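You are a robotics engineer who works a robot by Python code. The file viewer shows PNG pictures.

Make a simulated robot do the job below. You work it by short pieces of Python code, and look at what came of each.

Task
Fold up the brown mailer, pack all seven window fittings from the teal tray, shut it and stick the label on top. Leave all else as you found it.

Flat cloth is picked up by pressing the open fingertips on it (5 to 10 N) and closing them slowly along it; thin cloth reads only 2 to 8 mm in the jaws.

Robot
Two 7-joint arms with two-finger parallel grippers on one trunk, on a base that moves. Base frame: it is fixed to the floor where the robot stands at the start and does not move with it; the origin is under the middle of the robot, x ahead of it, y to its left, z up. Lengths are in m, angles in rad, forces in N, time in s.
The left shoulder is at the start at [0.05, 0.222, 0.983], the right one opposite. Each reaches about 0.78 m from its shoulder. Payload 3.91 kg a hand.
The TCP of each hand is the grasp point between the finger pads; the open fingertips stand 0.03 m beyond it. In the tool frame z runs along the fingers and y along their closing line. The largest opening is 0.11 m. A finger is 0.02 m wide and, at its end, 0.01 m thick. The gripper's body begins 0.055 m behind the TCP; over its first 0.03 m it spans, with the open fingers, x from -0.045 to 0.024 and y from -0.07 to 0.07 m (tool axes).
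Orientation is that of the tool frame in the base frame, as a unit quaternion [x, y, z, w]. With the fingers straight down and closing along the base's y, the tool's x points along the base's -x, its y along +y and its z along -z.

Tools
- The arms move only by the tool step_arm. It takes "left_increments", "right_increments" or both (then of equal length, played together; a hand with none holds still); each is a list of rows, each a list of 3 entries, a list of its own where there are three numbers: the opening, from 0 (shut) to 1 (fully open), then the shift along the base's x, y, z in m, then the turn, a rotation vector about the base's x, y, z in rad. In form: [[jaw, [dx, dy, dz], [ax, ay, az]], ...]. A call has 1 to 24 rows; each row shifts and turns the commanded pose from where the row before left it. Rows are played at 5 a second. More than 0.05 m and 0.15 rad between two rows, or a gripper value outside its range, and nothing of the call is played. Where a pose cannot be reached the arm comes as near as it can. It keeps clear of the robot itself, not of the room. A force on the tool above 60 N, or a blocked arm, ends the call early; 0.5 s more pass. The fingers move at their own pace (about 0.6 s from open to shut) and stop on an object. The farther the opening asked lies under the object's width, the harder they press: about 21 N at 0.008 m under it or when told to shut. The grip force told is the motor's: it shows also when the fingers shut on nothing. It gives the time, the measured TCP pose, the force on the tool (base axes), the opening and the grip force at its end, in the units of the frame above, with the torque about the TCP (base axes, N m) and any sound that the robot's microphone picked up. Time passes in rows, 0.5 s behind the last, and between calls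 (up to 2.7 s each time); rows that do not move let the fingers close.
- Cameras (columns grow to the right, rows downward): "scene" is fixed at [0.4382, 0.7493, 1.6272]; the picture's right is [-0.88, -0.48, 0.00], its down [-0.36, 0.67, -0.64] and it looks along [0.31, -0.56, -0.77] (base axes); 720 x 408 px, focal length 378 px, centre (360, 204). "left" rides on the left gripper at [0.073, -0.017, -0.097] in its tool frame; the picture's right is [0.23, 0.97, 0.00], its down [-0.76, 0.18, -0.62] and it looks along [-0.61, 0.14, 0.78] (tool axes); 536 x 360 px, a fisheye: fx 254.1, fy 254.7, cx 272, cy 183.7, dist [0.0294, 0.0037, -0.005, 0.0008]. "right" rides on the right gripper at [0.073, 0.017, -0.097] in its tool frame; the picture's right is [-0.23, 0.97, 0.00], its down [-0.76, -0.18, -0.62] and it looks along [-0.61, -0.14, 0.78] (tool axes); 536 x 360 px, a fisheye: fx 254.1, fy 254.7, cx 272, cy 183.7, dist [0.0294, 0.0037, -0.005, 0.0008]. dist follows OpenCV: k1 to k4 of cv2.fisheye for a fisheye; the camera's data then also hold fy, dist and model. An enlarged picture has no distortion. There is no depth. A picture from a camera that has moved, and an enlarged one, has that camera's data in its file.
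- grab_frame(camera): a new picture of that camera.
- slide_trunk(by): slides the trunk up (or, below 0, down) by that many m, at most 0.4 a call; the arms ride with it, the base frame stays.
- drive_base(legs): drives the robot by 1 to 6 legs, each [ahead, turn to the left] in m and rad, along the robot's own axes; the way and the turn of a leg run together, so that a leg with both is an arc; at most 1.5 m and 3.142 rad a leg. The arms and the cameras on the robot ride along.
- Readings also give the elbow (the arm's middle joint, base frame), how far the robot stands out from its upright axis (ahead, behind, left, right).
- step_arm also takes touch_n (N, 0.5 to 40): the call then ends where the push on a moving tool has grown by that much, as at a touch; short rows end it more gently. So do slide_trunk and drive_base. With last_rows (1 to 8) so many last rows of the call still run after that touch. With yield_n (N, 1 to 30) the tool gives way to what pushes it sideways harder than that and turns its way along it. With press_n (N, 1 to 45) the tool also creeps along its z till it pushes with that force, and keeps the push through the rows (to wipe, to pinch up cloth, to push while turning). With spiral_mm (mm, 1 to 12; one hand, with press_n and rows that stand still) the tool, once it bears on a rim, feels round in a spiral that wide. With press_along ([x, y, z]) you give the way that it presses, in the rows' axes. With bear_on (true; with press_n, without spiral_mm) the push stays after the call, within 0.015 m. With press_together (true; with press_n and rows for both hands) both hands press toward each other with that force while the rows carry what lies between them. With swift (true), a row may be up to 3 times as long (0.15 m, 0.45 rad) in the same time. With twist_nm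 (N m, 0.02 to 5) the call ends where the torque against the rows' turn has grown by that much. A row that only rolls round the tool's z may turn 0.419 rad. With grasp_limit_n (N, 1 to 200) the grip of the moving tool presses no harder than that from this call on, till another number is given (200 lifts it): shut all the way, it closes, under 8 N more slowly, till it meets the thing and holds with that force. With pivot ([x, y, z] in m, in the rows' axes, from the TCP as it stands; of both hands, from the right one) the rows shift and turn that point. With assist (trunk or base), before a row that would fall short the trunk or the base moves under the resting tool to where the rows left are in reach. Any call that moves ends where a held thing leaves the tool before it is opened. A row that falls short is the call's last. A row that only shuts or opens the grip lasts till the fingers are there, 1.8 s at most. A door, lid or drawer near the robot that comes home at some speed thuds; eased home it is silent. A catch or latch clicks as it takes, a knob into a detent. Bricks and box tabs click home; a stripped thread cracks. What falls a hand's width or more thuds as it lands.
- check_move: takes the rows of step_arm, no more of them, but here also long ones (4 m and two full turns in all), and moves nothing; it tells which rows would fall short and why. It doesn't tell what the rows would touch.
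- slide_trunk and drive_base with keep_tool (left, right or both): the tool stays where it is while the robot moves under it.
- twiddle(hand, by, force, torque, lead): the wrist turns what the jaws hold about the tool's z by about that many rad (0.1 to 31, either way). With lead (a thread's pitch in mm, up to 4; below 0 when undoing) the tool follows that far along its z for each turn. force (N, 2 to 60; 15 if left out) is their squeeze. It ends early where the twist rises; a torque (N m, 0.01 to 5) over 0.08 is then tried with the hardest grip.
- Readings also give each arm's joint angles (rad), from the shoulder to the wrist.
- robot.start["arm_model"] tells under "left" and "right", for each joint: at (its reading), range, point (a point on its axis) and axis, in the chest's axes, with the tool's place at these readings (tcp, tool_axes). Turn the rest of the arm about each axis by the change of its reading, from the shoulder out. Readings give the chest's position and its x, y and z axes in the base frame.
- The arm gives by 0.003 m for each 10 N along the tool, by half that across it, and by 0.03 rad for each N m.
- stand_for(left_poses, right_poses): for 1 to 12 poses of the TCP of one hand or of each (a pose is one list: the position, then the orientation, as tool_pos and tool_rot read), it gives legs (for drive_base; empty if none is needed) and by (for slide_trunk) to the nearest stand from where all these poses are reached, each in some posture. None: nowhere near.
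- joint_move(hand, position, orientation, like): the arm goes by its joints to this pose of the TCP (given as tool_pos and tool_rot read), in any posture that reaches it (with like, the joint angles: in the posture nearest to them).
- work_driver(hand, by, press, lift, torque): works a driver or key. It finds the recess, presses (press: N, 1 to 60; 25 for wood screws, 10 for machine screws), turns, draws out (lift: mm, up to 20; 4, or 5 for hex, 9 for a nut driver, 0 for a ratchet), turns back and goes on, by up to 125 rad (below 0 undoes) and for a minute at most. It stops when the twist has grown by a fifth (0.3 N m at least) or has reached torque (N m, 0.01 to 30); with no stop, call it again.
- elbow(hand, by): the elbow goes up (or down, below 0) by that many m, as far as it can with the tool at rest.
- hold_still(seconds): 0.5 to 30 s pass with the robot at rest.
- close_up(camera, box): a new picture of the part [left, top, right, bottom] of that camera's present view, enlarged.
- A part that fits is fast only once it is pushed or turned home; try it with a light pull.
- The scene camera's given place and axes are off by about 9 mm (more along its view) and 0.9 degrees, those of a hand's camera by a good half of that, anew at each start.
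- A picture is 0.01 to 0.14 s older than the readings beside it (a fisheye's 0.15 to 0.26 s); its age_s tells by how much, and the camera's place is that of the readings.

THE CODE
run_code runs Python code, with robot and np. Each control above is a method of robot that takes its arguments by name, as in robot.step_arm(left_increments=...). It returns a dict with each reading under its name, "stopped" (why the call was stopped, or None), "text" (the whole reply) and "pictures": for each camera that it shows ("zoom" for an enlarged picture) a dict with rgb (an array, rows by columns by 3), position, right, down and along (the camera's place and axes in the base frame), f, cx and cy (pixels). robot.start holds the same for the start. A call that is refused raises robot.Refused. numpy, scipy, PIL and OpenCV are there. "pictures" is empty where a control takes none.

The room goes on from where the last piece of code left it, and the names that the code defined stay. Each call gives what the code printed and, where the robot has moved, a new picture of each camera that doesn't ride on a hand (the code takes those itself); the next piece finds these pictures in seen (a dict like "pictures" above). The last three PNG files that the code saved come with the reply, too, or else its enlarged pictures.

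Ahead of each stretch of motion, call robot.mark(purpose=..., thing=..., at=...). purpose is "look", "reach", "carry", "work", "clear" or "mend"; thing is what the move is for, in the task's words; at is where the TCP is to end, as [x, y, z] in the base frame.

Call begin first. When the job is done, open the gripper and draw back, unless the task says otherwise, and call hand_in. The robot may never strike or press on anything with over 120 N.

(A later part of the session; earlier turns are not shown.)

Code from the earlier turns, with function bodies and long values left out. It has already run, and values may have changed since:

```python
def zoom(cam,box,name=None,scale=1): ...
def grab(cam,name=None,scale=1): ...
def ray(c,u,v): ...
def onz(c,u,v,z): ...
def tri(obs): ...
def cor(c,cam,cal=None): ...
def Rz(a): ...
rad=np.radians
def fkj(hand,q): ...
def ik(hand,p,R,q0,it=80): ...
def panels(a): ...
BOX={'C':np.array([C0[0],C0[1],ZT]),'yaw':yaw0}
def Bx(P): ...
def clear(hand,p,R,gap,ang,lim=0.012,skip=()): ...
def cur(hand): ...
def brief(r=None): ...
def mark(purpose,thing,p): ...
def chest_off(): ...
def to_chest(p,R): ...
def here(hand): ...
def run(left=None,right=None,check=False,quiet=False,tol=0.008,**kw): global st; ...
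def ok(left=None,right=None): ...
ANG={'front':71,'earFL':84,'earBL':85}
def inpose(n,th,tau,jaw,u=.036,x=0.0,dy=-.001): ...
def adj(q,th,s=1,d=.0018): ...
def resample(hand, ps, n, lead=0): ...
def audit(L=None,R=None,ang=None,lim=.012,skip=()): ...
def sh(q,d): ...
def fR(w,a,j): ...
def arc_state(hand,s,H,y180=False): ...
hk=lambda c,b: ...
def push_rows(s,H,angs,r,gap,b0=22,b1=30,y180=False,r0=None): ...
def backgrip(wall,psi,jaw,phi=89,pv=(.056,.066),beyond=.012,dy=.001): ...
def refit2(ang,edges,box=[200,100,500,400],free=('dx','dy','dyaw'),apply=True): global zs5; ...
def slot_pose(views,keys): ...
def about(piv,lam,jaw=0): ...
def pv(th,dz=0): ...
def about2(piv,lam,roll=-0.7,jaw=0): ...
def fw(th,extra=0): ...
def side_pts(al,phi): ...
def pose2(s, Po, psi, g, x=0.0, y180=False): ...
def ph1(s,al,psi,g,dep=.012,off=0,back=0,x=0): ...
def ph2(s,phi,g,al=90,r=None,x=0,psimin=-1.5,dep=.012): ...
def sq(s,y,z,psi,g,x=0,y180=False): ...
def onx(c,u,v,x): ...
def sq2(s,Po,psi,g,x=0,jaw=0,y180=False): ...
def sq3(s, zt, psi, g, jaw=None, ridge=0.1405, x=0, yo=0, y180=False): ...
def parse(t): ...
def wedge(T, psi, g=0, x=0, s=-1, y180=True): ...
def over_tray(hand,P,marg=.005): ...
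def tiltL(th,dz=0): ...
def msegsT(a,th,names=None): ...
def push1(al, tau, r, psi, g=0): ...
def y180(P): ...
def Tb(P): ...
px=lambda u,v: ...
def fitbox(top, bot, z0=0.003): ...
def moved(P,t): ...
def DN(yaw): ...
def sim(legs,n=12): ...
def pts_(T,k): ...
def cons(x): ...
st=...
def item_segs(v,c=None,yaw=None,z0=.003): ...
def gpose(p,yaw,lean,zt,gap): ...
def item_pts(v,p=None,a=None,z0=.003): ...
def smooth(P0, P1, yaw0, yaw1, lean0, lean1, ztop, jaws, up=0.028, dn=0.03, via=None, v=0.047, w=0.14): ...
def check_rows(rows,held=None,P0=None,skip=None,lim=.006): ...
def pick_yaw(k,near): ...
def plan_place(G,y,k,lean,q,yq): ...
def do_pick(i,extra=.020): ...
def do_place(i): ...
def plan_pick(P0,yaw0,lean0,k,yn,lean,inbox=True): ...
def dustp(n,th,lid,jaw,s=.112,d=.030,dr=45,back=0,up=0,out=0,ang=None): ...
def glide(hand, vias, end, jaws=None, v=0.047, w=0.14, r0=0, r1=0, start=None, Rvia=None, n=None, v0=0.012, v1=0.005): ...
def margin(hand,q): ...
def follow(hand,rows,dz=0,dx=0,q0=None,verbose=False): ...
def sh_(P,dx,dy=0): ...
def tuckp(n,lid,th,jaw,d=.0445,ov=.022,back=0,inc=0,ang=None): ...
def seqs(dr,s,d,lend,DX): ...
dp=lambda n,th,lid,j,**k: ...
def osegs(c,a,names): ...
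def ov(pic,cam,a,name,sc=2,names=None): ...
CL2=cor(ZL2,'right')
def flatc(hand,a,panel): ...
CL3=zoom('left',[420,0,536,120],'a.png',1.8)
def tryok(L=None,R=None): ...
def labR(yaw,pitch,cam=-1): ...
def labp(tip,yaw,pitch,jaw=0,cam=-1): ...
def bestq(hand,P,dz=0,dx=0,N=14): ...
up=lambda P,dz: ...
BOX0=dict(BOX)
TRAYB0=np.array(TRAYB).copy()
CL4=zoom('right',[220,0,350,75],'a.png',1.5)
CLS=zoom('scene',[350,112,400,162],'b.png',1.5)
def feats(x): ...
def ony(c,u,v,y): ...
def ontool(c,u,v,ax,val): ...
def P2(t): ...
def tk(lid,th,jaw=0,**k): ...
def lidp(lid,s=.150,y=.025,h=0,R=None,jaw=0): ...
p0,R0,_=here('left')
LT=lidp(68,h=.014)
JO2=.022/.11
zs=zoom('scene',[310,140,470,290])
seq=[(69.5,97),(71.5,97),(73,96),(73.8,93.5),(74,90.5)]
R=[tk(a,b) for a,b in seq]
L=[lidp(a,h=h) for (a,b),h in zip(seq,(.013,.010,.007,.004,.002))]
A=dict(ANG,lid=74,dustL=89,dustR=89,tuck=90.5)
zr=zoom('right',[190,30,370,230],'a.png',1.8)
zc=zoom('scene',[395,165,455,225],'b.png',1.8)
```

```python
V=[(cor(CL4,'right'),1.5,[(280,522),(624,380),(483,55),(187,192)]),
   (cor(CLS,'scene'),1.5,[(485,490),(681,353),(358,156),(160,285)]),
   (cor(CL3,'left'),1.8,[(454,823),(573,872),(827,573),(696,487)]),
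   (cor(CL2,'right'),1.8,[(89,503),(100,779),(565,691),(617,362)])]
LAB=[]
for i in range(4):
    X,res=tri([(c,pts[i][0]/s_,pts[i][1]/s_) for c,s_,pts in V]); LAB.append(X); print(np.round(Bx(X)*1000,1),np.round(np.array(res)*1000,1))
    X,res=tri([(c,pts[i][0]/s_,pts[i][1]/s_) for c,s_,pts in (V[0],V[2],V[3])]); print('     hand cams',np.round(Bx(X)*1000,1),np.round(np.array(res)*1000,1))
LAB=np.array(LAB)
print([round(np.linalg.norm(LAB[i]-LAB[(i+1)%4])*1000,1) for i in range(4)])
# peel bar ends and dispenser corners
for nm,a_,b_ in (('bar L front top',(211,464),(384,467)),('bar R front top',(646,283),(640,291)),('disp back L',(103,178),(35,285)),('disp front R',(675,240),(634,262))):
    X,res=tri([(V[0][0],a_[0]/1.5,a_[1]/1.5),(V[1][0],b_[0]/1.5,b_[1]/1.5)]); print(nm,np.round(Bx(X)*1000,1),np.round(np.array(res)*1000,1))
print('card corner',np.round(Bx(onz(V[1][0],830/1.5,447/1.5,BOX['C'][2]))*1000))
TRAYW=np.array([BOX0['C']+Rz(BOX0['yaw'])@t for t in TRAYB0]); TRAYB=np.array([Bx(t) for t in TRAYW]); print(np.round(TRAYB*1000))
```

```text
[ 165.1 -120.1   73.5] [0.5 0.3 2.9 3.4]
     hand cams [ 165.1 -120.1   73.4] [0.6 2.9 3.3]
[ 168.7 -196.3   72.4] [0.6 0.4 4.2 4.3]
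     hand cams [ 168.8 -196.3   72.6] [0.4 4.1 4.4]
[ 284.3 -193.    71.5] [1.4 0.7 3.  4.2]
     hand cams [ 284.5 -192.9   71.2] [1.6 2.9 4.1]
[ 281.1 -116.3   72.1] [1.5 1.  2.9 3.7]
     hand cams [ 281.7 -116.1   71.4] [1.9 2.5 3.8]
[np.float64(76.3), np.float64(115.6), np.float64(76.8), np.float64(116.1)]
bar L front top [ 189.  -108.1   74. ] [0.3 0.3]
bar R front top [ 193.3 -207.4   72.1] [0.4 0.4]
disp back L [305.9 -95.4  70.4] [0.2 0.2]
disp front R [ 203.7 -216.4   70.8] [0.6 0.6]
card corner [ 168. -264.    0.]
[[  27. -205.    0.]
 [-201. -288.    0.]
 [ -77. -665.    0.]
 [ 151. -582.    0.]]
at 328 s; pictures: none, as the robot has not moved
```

```python
def labframe():
    B=np.array([Bx(x) for x in LAB]); f=(B[0]+B[1])/2; e=(B[2]+B[3])/2-f; return f,np.degrees(np.arctan2(e[1],e[0]))
lf,ly=labframe(); print(lf*1000,ly)
def labg(ov_=.017,pitch=3,yaw=22,side=-.010,jaw=0,dz=0):
    lf,ly=labframe(); return labp(lf+Rz(rad(ly))@[ov_,side,dz],ly+yaw,pitch,jaw)
AC=dict(ANG,lid=92.5,dustL=89,dustR=89,tuck=85)
JLB=.024/.11
for P in (labg(),labg(-.012,10,jaw=JLB,dz=.002),labg(-.02,12,jaw=JLB,dz=.004)):
    print(np.round(P[0]*1000),clear('right',P[0],P[1],P[2]*.11,AC,.03),over_tray('right',P,.01))
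PRE=labg(-.014,10,jaw=JLB,dz=.002)
p0,R0,_=here('right'); J9=.009/.11
R=[(p0,R0,J9)]+glide('right',[p0+[0,-.055,.001],[-.05,-.225,.125],[.09,-.215,.125]],PRE,jaws=(J9,JLB,.5),r0=.03,r1=.015)
lids=[74,74,74.5,76,79,82.5,86,89,91.2,92.5]; hs=[.002,.002,.002,.001,0,-.001,-.002,-.002,-.002,-.002]
L=[lidp(a,h=h) for a,h in zip(lids,hs)]
angs=[dict(AC,lid=lids[min(i,len(lids)-1)],tuck=90.5) for i in range(len(R))]
print(len(R),tryok(L,R),follow('right',R)[0])
audit(None,R,angs,lim=.012); audit(L,R,angs,lim=-1)
print([(np.round(P[0]*1000).tolist(),(over_tray('right',P,.01) or [0,[0,0,0]])[1][2]) for P in R])
print(np.round(follow('right',R)[1],2), np.round(L[-1][0]*1000,1))
```

```text
[ 166.9315 -158.2357   72.962 ] 1.777727973972488
[ 157. -180.   75.] ['earBR:blk:28', 'outR:blk:25', 'topR:blk:25', 'table:rail:19'] ('wr', array([  28., -225.,   42.]))
[ 128. -181.   80.] ['earBR:blk:29', 'outR:blk:26', 'topR:blk:26'] ('body', array([  32., -197.,   40.]))
[ 120. -181.   83.] ['earBR:blk:30', 'outR:blk:27', 'topR:blk:27'] ('body', array([  30., -194.,   45.]))
17 ok (0.773, 4, 10)
 row 0 L [] R ['front:fing:11', 'tuck:tip:3', 'earFR:fing:5', 'outR:fing:-0', 'topR:fing:-0', 'inR:fing:-0', 'dustR:fing:-2']
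 row 1 L [] R ['tuck:tip:3', 'earFR:fing:7', 'outR:fing:2', 'topR:fing:2', 'inR:tip:2', 'dustR:tip:1']
 row 2 L [] R ['outR:tip:8', 'topR:tip:8']
 hands: 123mm Ltip-Rtip row 0
 hands: 124mm Ltip-Rtip row 0
[([-86.0, -135.0, 98.0], np.float64(47.0)), ([-85.0, -152.0, 98.0], np.float64(48.0)), ([-82.0, -175.0, 101.0], np.float64(47.0)), ([-77.0, -193.0, 105.0], np.float64(47.0)), ([-67.0, -208.0, 112.0], np.float64(52.0)), ([-52.0, -216.0, 119.0], np.float64(54.0)), ([-33.0, -220.0, 122.0], np.float64(55.0)), ([-14.0, -221.0, 124.0], np.float64(54.0)), ([5.0, -221.0, 125.0], np.float64(55.0)), ([24.0, -220.0, 125.0], np.float64(56.0)), ([43.0, -217.0, 124.0], np.float64(57.0)), ([62.0, -214.0, 120.0], np.float64(56.0)), ([80.0, -208.0, 115.0], np.float64(54.0)), ([96.0, -202.0, 107.0], np.float64(50.0)), ([110.0, -193.0, 97.0], np.float64(47.0)), ([121.0, -185.0, 86.0], np.float64(45.0)), ([126.0, -181.0, 80.0], np.float64(40.0))]
[ 0.41  0.39 -0.39  1.6   0.53 -0.44 -1.59] [-55.6  25.  108.9]
at 328 s; pictures: scene
```

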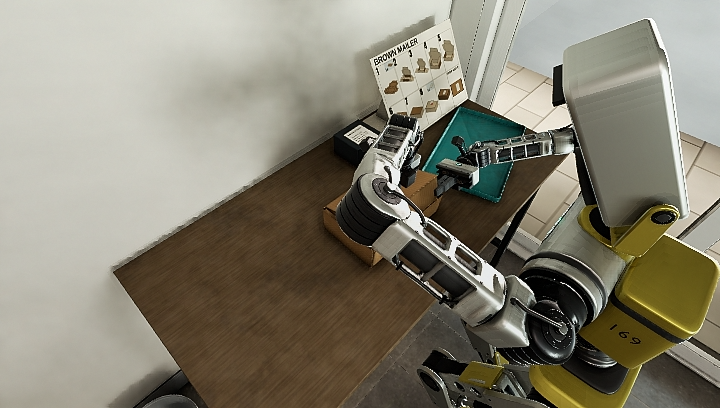

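```python
print([l for l in st['text'].split('\n') if 'elbow' in l], np.round(Bx(st['right_elbow'])*1000) if 'right_elbow' in st else list(st.keys()))
PRE=labg(-.022,12,jaw=JLB,dz=.012)
R=[(p0+[0,0,.001],R0,J9)]+glide('right',[p0+[0,-.055,.002],[-.05,-.225,.128],[.08,-.215,.128]],PRE,jaws=(J9,JLB,.5),r0=.03,r1=.01)
ok(L,R)
mark('work','shut the mailer: press the lid home',L[-1][0])
run(left=L,right=R)
print([l for l in st['text'].split('\n') if 'elbow' in l], np.round(st['right_joint angles'],2))
r=grab('right','r.png',1.8); l=grab('left','l.png',1.8)
zs=zoom('scene',[310,110,510,290]); ov(zs,'scene',AC,'c.png',2,['front','topL','topR','outL','lid'])
```

```text
['left_elbow: [0.5867, 0.4153, 1.2028]', 'right_elbow: [0.2707, -0.282, 0.972]'] [-298. -494.  192.]
t 331.7 stopped: None | base [-498.  -33.] chest z 1.0818
  left [-54.7  24.  109.8] z [ 0.008  0.001 -1.   ] y [-0.001 -1.    -0.001] F [0.8 0.  3.4] T [-0.04 -0.02  0.03] gap 0.0003 16.7
  right [ 118.3 -180.8   92.6] z [ 0.895  0.395 -0.208] y [-0.19  -0.087 -0.978] F [-0.7  0.4  0.3] T [0.04 0.03 0.01] gap 0.024 0.0
   > left joints allow a turn about the tool's z of: [4.189, -2.094]
   > right joints allow a turn about the tool's z of: [1.745, -4.014]
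['left_elbow: [0.5987, 0.4155, 1.18]', 'right_elbow: [0.2971, -0.162, 0.8407]'] [ 0.43  0.44 -0.42  1.66  0.48 -0.52 -1.48]
at 332 s; pictures: scene, r.png, l.png, c.png
```

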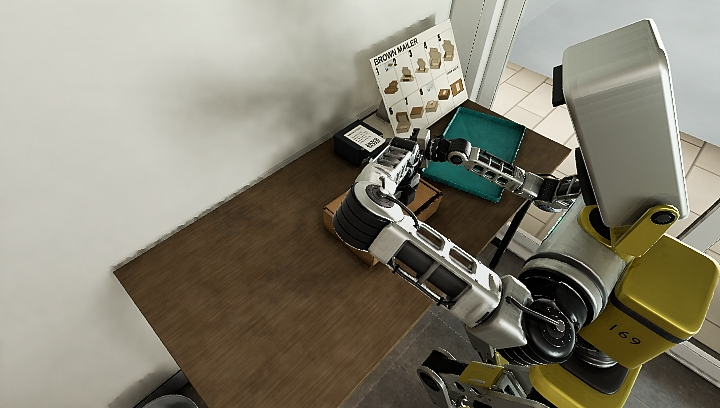

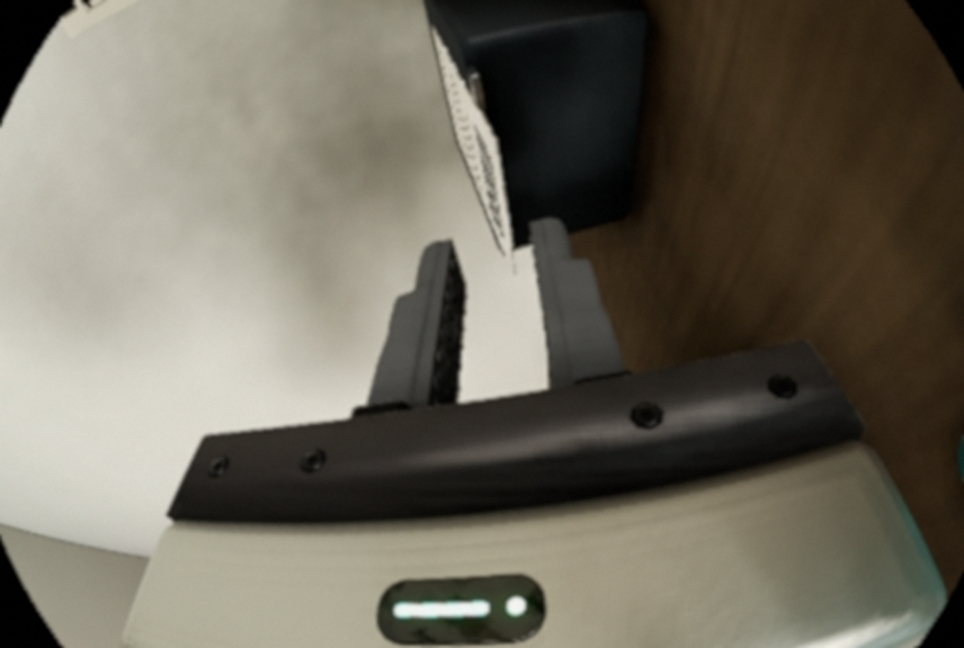

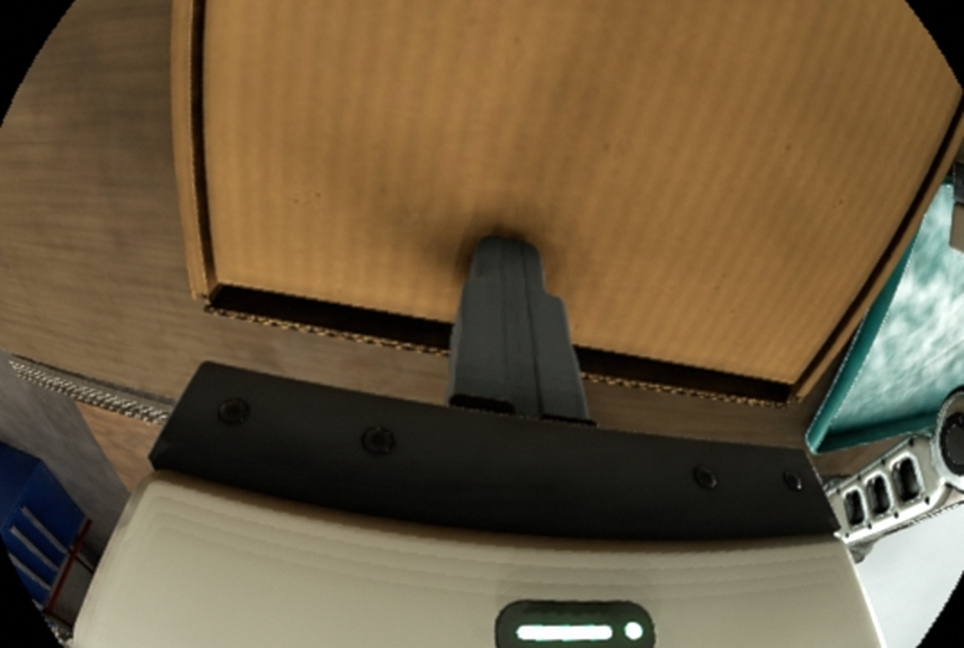

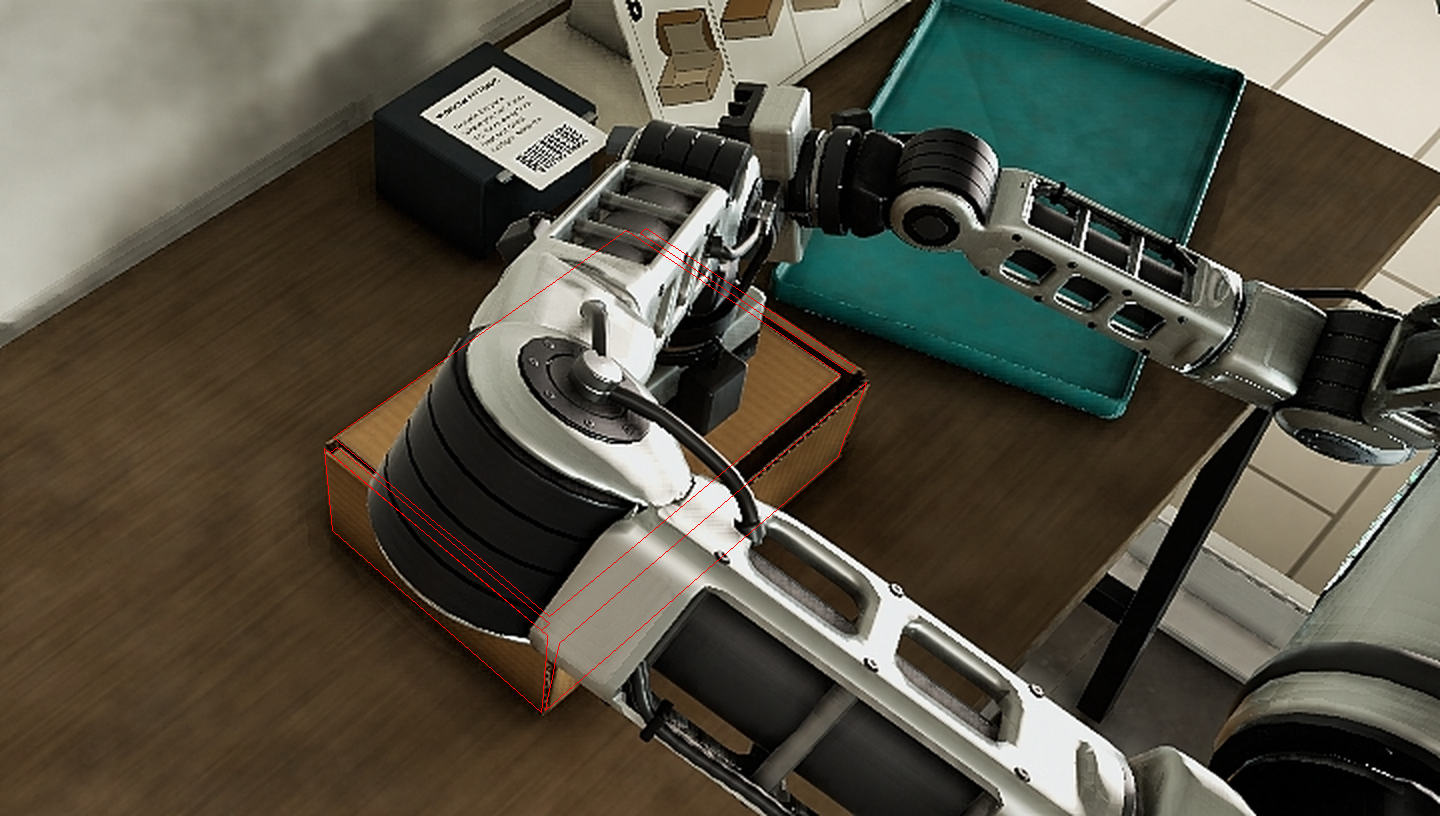

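```python
print(np.round(Bx(st['right_elbow'])*1000))
zr=zoom('right',[220,10,360,170],'a.png',1.8)
```

```text
[-306. -371.   61.]
at 332 s; pictures: a.png
```

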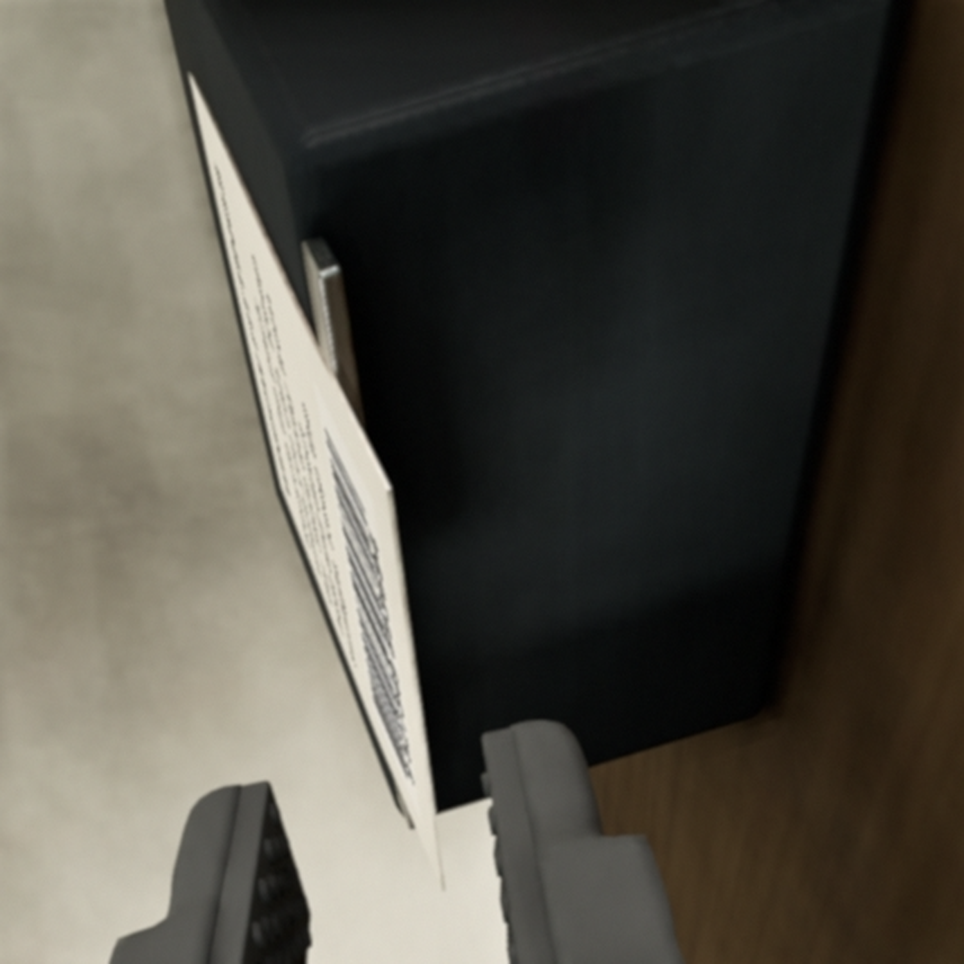

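```python
cz=cor(zr,'right')
for i,(u,v) in ((0,(444,890)),(1,(388,490)),(2,(190,75))):
    X,res=tri([(cz,u/1.8,v/1.8)]+[(c,pts[i][0]/s_,pts[i][1]/s_) for c,s_,pts in V[:2]]); print(i,np.round(Bx(X)*1000,1),np.round(np.array(res)*1000,1))
    o,d=ray(cz,u/1.8,v/1.8); t=(LAB[i]-o)@d; print('    nearest on this ray',np.round(Bx(o+t*d)*1000,1))
def joints_box(hand,q):
    c,Am=chest_off(); P=fkj(hand,q)[2]; return np.array([Bx(np.array(c)+Am@x) for x in P])
q=np.array(st['right_joint angles']); print(np.round(joints_box('right',q)*1000))
def raise_elbow(hand,q,P,by):
    p,R=to_chest(P[0],P[1]); z0=joints_box(hand,q)[3,2]; q=q.copy()
    for it in range(400):
        if joints_box(hand,q)[3,2]>z0+by: break
        nv=np.linalg.svd(fkj(hand,q)[3])[2][-1]
        if joints_box(hand,q+.01*nv)[3,2]<joints_box(hand,q)[3,2]: nv=-nv
        q,e,_=ik(hand,p,R,q+.02*nv,it=10)
    return q
PL=labp([-.041,-.01,.096],22,8)
for by in (.10,.15,.2):
    q1=raise_elbow('right',q,PRE,by); print(by,np.round(q1,2),np.round(joints_box('right',q1)[3]*1000))
    w,q2=follow('right',glide('right',[],labg(),start=PRE),q0=q1); print('  pick',w,np.round(q2,2),np.round(joints_box('right',q2)[[3,5]]*1000).tolist())
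    w,q3=follow('right',glide('right',[[.10,-.19,.13],[-.04,-.08,.13]],PL,start=labg()),q0=q2); print('  place',w,np.round(q3,2),np.round(joints_box('right',q3)[[3,5]]*1000).tolist())
```

```text
0 [ 164.8 -120.    75.7] [1.9 1.  1.2]
    nearest on this ray [ 165.9 -120.2   77.3]
1 [ 166.7 -195.1   75.8] [1.9 1.  1.7]
    nearest on this ray [ 168.4 -194.7   77.2]
2 [ 280.2 -190.9   76.4] [1.1 1.6 1.3]
    nearest on this ray [ 283.3 -189.2   77.1]
[[-441. -191.  302.]
 [-440. -255.  302.]
 [-405. -292.  228.]
 [-307. -370.   61.]
 [-219. -338.   72.]
 [ -52. -254.  131.]
 [  -3. -232.  120.]]
0.1 [ 0.85  0.79 -1.14  1.66 -0.13 -0.41 -0.3 ] [-263. -450.  162.]
  pick (0.948, 4, 0) [ 0.65  0.56 -0.82  1.39 -0.52 -0.15 -0.23] [[-268.0, -397.0, 103.0], [-17.0, -256.0, 85.0]]
  place (0.306, 4, 6) [ 0.48  0.46 -1.2   2.17 -0.61 -1.09 -0.41] [[-303.0, -366.0, 61.0], [-243.0, -92.0, 127.0]]
0.15 [ 1.13  0.84 -1.53  1.66 -0.38 -0.46  0.16] [-241. -458.  211.]
  pick (0.948, 4, 0) [ 0.86  0.67 -1.18  1.39 -0.96 -0.3   0.47] [[-246.0, -421.0, 147.0], [-17.0, -256.0, 85.0]]
  place (0.306, 4, 6) [ 0.84  0.52 -1.56  2.17 -0.56 -1.27 -0.1 ] [[-236.0, -380.0, 123.0], [-243.0, -92.0, 127.0]]
0.2 [ 1.42  0.8  -1.94  1.66 -0.53 -0.56  0.55] [-219. -451.  262.]
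  pick (0.711, 3, 0) [ 1.2   0.7  -1.74  1.39 -0.99 -0.53  0.86] [[-213.0, -426.0, 212.0], [-17.0, -256.0, 85.0]]
  place (0.306, 4, 6) [ 1.11  0.49 -1.83  2.17 -0.49 -1.4   0.11] [[-195.0, -372.0, 177.0], [-243.0, -92.0, 127.0]]
at 332 s; pictures: none, as the robot has not moved
```

```python
def onx(c,u,v,x):
    o,d=ray(c,u,v); o=Bx(o); d=Rz(-BOX['yaw'])@d; return o+d*(x-o[0])/d[0]
print('disp bottom',np.round(onx(cz,770/1.8,700/1.8,.197)*1000,1),np.round(onx(cz,880/1.8,80/1.8,.201)*1000,1))
mark('reach','label',labg()[0])
st=robot.elbow(hand='right',by=.18); brief()
print(np.round(Bx(st['right_elbow'])*1000),np.round(st['right_joint angles'],2))
zr=zoom('right',[220,10,360,170],'a.png',1.8)
print((cur('right')[0]-here('right')[0])*1000,(cur('left')[0]-here('left')[0])*1000)
```

```text
disp bottom [ 197.  -102.5    4.1] [ 201.  -203.7    5.2]
t 333.9 stopped: None | base [-498.  -33.] chest z 1.0823
  left [-54.7  24.  109.5] z [ 0.006  0.001 -1.   ] y [ 0.001 -1.    -0.001] F [-0.7 -1.   2.4] T [0.02 0.02 0.04] gap 0.0003 17.0
  right [ 118.  -180.8   92.5] z [ 0.896  0.395 -0.203] y [-0.183 -0.087 -0.979] F [ 0.8 -0.9  0.2] T [-0.02  0.01  0.03] gap 0.024 0.0
[-231. -460.  237.] [ 1.28  0.83 -1.74  1.66 -0.47 -0.51  0.36]
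[-0.3777 -0.0339  1.3006] [ 0.8843 -1.0303  0.5742]
at 334 s; pictures: scene, a.png
```

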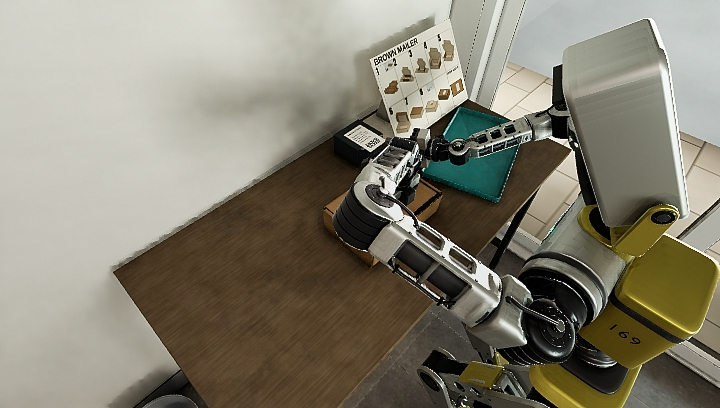

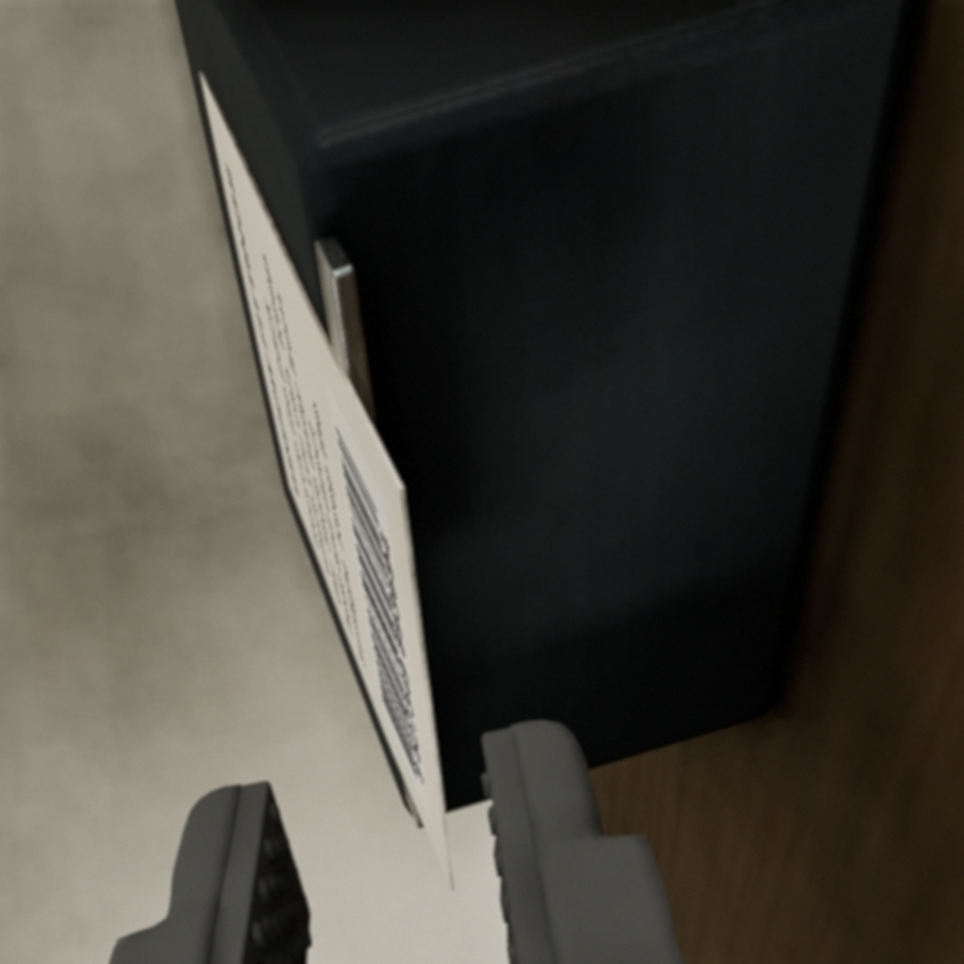

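```python
cz=cor(zr,'right'); zz=[]
for i,(u,v) in ((0,(453,889)),(1,(403,487)),(2,(200,73))):
    o,d=ray(cz,u/1.8,v/1.8); t=(LAB[i]-o)@d; zz.append(Bx(o+t*d)); print(np.round(zz[-1]*1000,1))
ZL=np.mean([z_[2] for z_ in zz[:2]])-.0008; print(ZL)
dzl=ZL-labframe()[0][2]
G=labg(.0165,2,jaw=JLB,dz=dzl)
R=glide('right',[labg(-.006,3,jaw=JLB,dz=dzl+.001)[0]],G,r1=.010,v=.02)
LW=(np.array([.042,.075,.172]),DN(180),0)
L=glide('left',[here('left')[0]+[0,0,.05]],LW,v=.035)
print(len(L),len(R),tryok(L,R)); w,q2=follow('right',R); print(w,np.round(joints_box('right',q2)[[3,5]]*1000))
audit(None,R,AC,lim=.02); print([over_tray('right',P,.01) for P in R[-2:]])
for P in R: print(np.round((P[0]+.03*P[1][:,2])*1000,1),np.round(P[1][:,2],2))
mark('reach','label',G[0])
run(left=L,right=R)
zr=zoom('right',[220,60,360,220],'a.png',1.8)
zs=zoom('scene',[310,110,510,290]); ov(zs,'scene',AC,'c.png',2,['front','topL','topR','outL','lid'])
l=grab('left','l.png',1.8)
```

```text
[ 165.9 -120.2   76.7]
[ 168.4 -194.9   76.4]
[ 283.4 -189.5   76.8]
0.07572892363781489
6 3 ok
(0.954, 4, 0) [[-229. -427.  180.]
 [ -18. -256.   83.]]
 hands: 161mm Lrail-Rblk row 0
[('wr', array([  20., -225.,   43.])), ('wr', array([  28., -225.,   42.]))]
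[ 159.1 -168.5   79.1] [ 0.91  0.4  -0.12]
[ 175.1 -168.    76.8] [ 0.91  0.4  -0.03]
[ 183.7 -167.7   75.7] [ 0.91  0.4  -0.03]
t 335.5 stopped: None | base [-498.  -33.] chest z 1.0814
  left [ 43.9  73.4 171.5] z [ 0.004 -0.001 -1.   ] y [ 0.001 -1.     0.001] F [-0.6  0.8  0.1] T [ 0.   -0.01 -0.03] gap 0.0003 15.9
  right [ 155.7 -178.9   77.5] z [ 0.914  0.405 -0.031] y [-0.027 -0.017 -0.999] F [-0.  -0.3 -0.8] T [-0.01 -0.02  0.01] gap 0.024 0.0
   > left joints allow a turn about the tool's z of: [3.84, -2.443]
   > right joints allow a turn about the tool's z of: [5.934, -4.189]
at 336 s; pictures: scene, a.png, c.png, l.png
```

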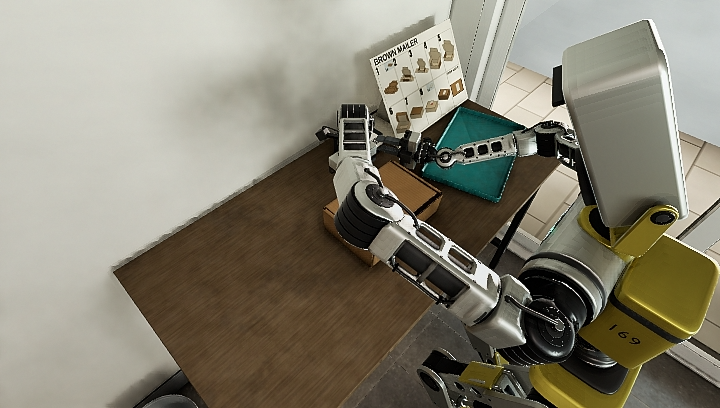

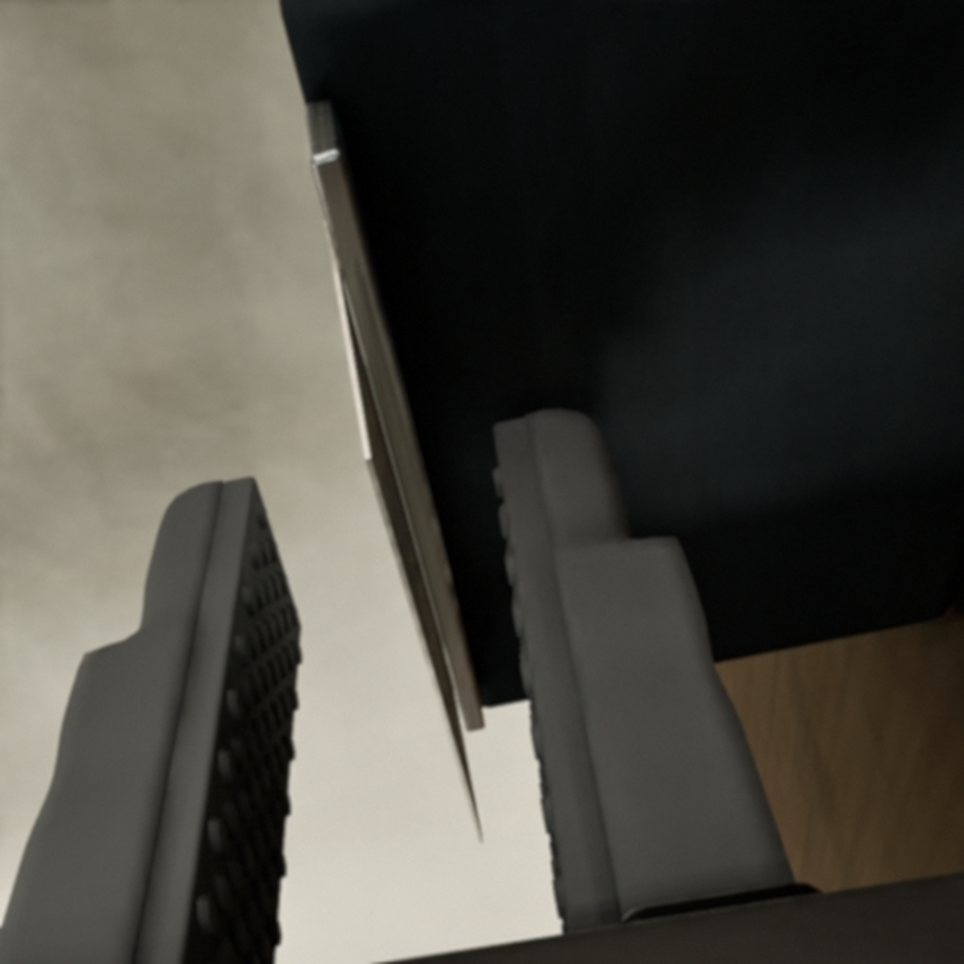

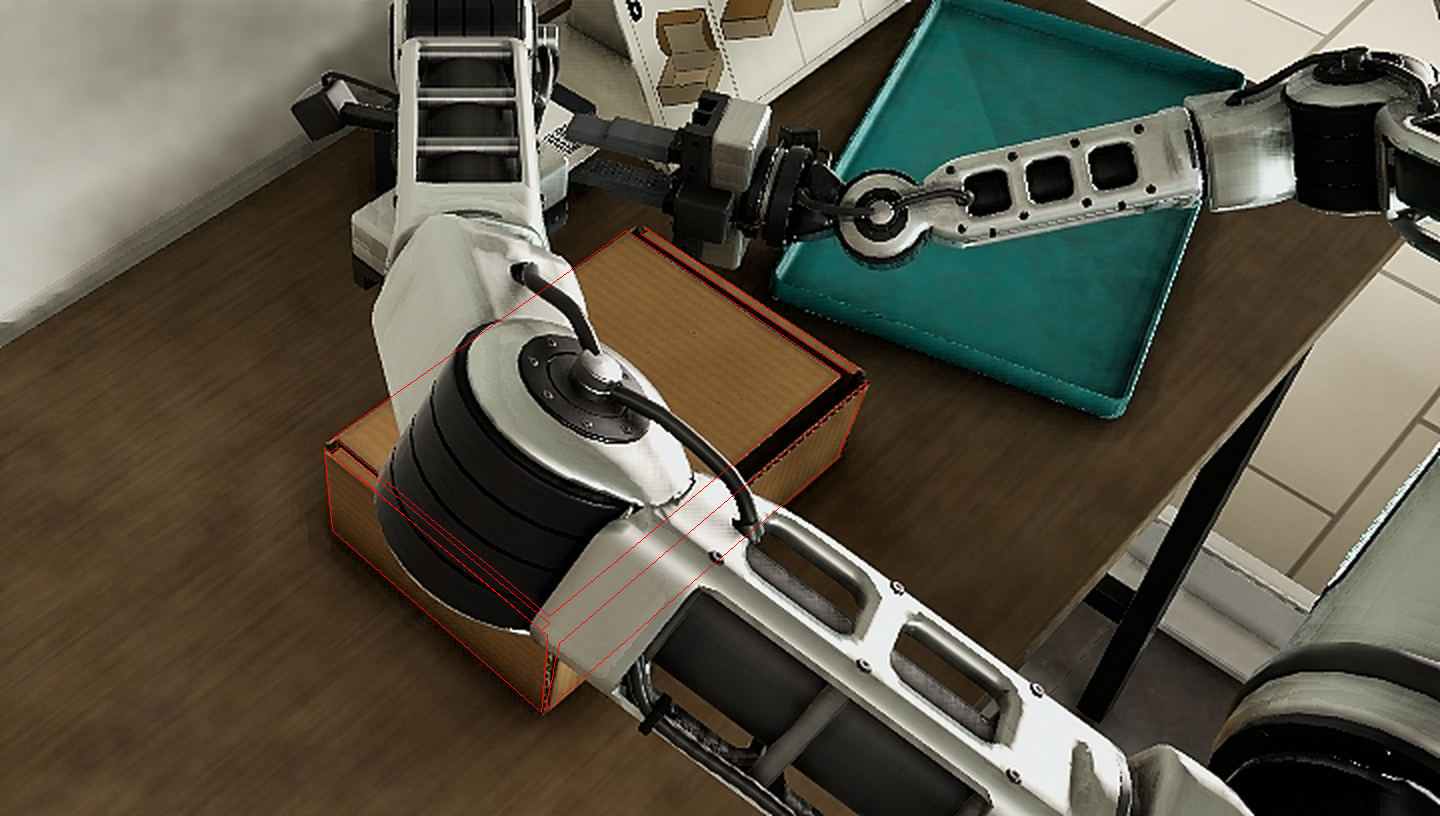

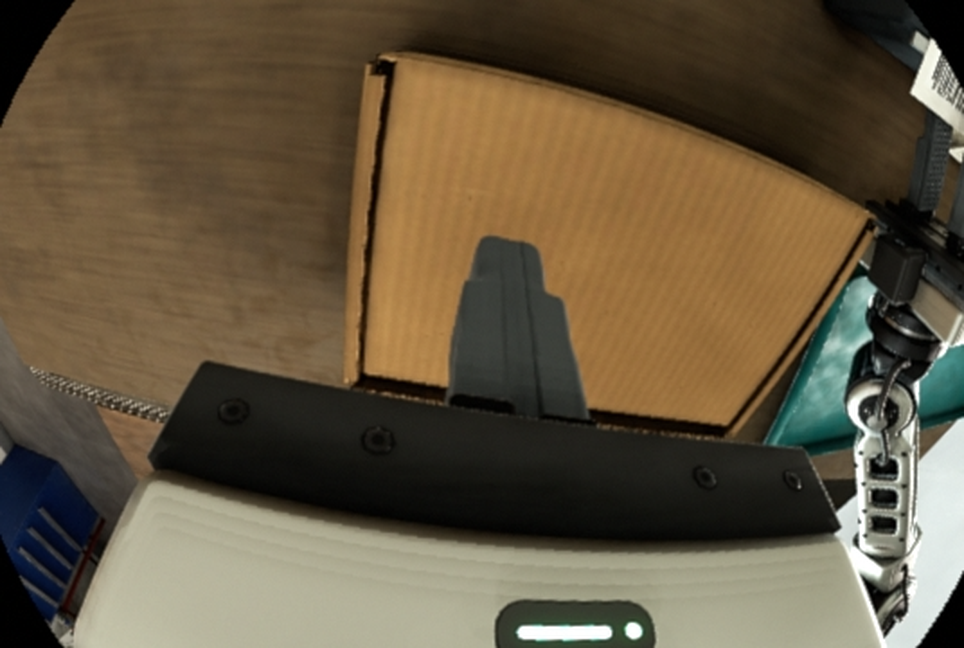

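```python
cz=cor(zr,'right'); p,Rm=cur('right')
for i,(u,v) in ((0,(482,841)),(1,(368,458))):
    o,d=ray(cz,u/1.8,v/1.8); t=(LAB[i]-o)@d; X=Bx(o+t*d); print(np.round(X*1000,1),'tool',np.round(Rm.T@(X-p)*1000,1))
for nm,(u,v) in dict(tipU=(251,478),tipD=(495,424)).items(): print(nm,np.round(ontool(cz,u/1.8,v/1.8,0,.008)*1000,1))
print('farU',np.round(ontool(cz,300/1.8,625/1.8,0,-.008)*1000,1))
print((cur('right')[0]-here('right')[0])*1000)
zl=zoom('left',[470,0,536,100],'l.png',1.6)
```

```text
[ 166.5 -120.9   75.4] tool [-48.7   0.8  33.5]
[ 168.1 -196.1   75.3] tool [20.7  2.1  4.5]
tipU [  8.  -13.6  32.4]
tipD [ 8.  12.5 32.7]
farU [ -8.  -12.3  27.7]
[-0.6041  0.8751  0.7241]
at 336 s; pictures: l.png
```

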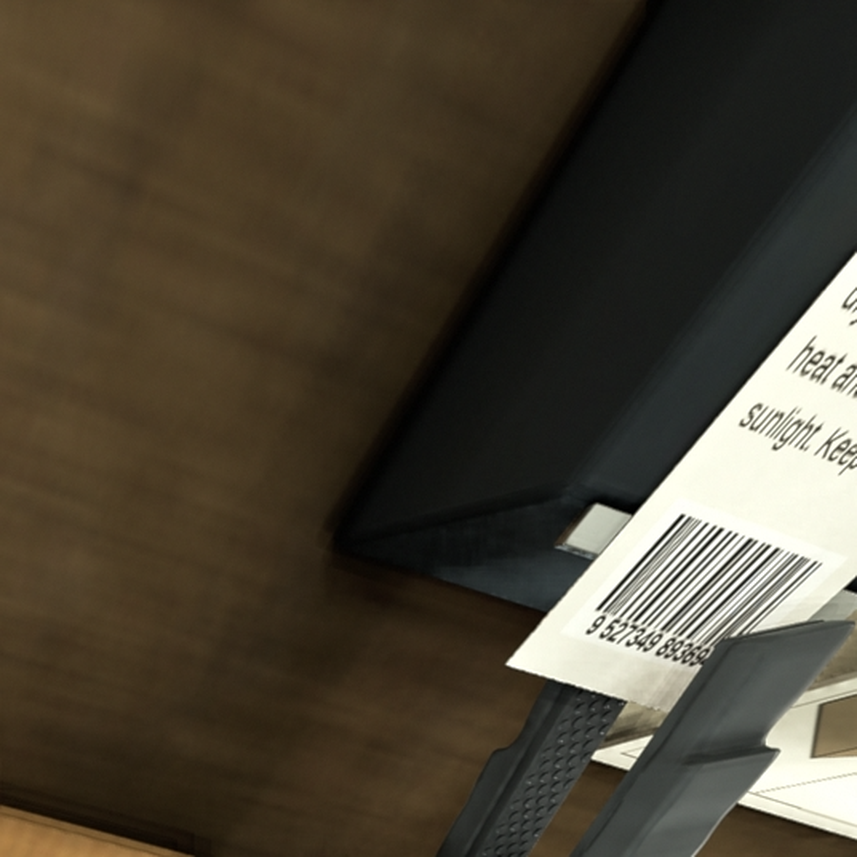

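```python
G2=labg(.0165,1.5,jaw=0,dz=dzl-.0013)
mark('reach','label',G2[0])
run(right=[(G2[0],G2[1],.010/.11),G2,G2])
g1=dict(st)
GP=cur('right')
R=[(G2[0]+np.array(d),G2[1],0) for d in ([-.002,0,.0015],[-.006,0,.005],[-.013,0,.011])]
mark('carry','label',[-.069,-.021,.1])
run(right=R)
zr=zoom('right',[190,0,370,200],'a.png',1.8)
zl=zoom('left',[470,0,536,100],'l.png',1.6)
zs=zoom('scene',[350,112,410,172],'c.png',1.5)
```

```text
t 336.2 stopped: None | base [-498.  -33.] chest z 1.0814
  left [ 43.5  73.2 171.4] z [ 0.006  0.001 -1.   ] y [ 0.001 -1.    -0.001] F [-0.6  0.1  1.1] T [ 0.01 -0.05  0.03] gap 0.0003 16.3
  right [ 155.9 -177.3   76.2] z [ 0.914  0.404 -0.026] y [-0.023 -0.013 -1.   ] F [-0.3  0.2  1.8] T [ 0.1  -0.07  0.03] gap 0.0004 20.5
   > left_mean force: [-0.33, 0.04, 0.18]
   > right_mean force: [-0.04, -0.19, 1.17]
   > right joints allow a turn about the tool's z of: [5.934, -4.189]
t 337.2 stopped: None | base [-498.  -33.] chest z 1.0814
  left [ 43.6  73.2 171.3] z [ 0.006  0.001 -1.   ] y [ 0.001 -1.    -0.001] F [ 0.9 -0.8 -0.2] T [ 0.   -0.01  0.01] gap 0.0003 16.4
  right [ 144.6 -179.9   84.8] z [ 0.915  0.403 -0.029] y [-0.026 -0.013 -1.   ] F [-0.1 -0.7  0. ] T [0.02 0.01 0.02] gap 0.0004 21.1
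   > right joints allow a turn about the tool's z of: [5.585, -4.189]
at 337 s; pictures: scene, a.png, l.png, c.png
```

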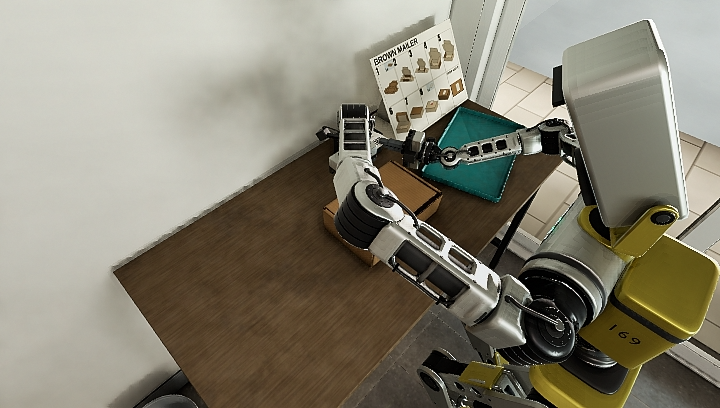

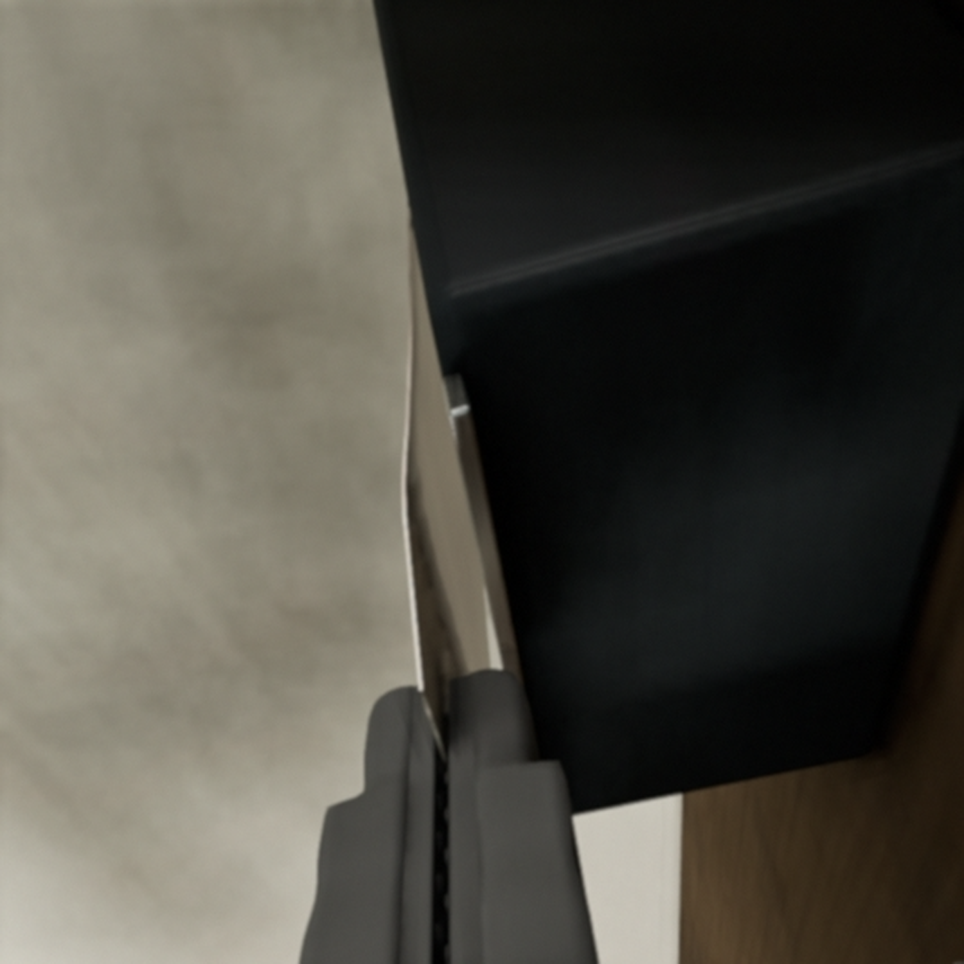

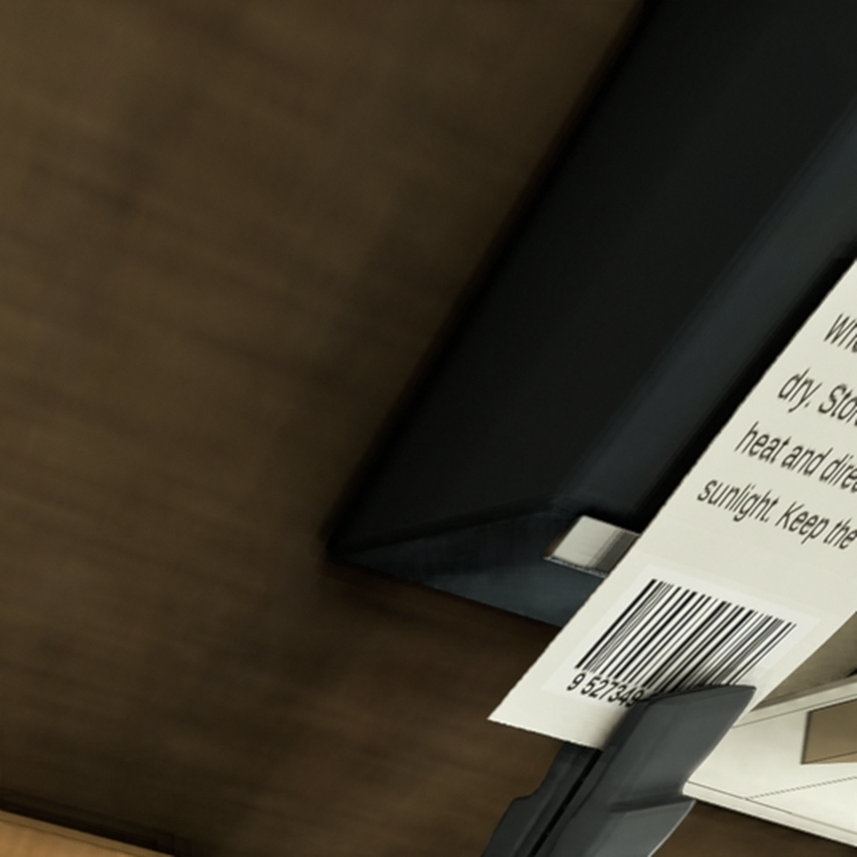

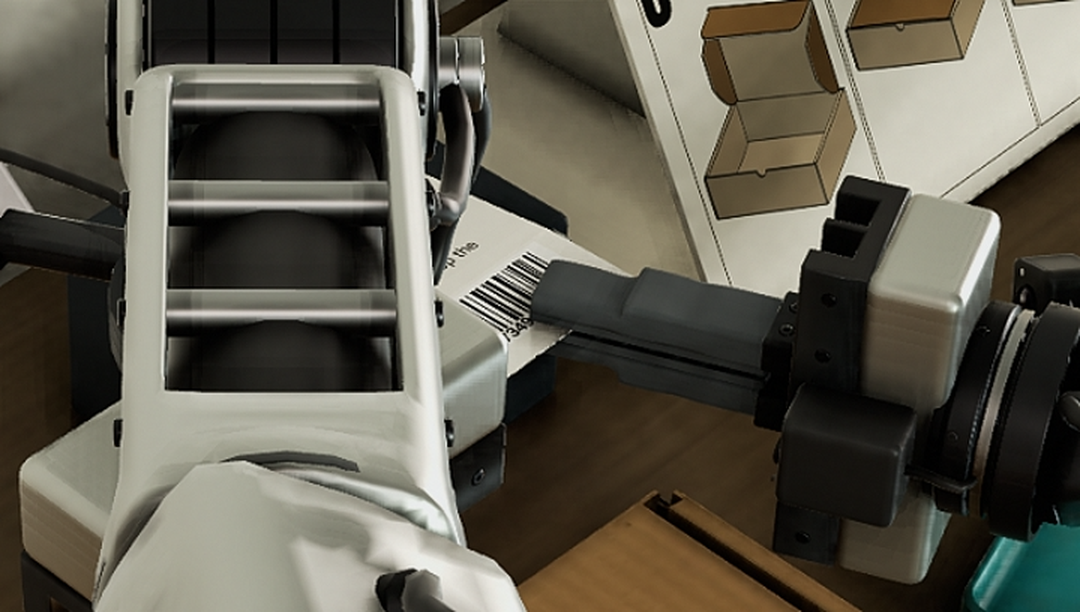

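```python
p0,R0,_=here('right')
Rl=Rz(rad(-labframe()[1]))@R0
M=(np.array([.02,-.10,.160]),Rl,0)
R=glide('right',[[.125,-.175,.165]],M,v=.035,v1=.012)
print(len(R),tryok(None,R)); w,q2=follow('right',R); print(w,np.round(joints_box('right',q2)[[3,5]]*1000))
audit(None,R,AC,lim=.02)
run(right=R)
zr=zoom('right',[190,0,400,210],'a.png',1.8)
l=grab('left','l.png',1.8)
zs=zoom('scene',[340,112,460,222],'c.png',1.5)
print(np.round(Bx(st['right_elbow'])*1000))
```

```text
7 ok
(0.418, 4, 6) [[-227. -446.  217.]
 [-156. -171.  165.]]
 row 2 L [] R ['outR:rail:19', 'topR:rail:19']
 row 3 L [] R ['outR:rail:16', 'topR:rail:17', 'inR:rail:18']
 hands: 110mm Lrail-Rtip row 6
t 339.0 stopped: None | base [-498.  -33.] chest z 1.0819
  left [ 43.5  73.2 171.2] z [ 0.006  0.001 -1.   ] y [ 0.001 -1.    -0.001] F [ 0.2 -0.6 -0.1] T [-0.03 -0.01  0.01] gap 0.0003 16.4
  right [  22.  -100.   158.9] z [ 0.926  0.377 -0.025] y [-0.023 -0.009 -1.   ] F [-0.   0.1  0.4] T [0.   0.   0.01] gap 0.0004 20.3
   > right joints allow a turn about the tool's z of: [4.712, -3.84]
[-225. -446.  220.]
at 339 s; pictures: scene, a.png, l.png, c.png
```

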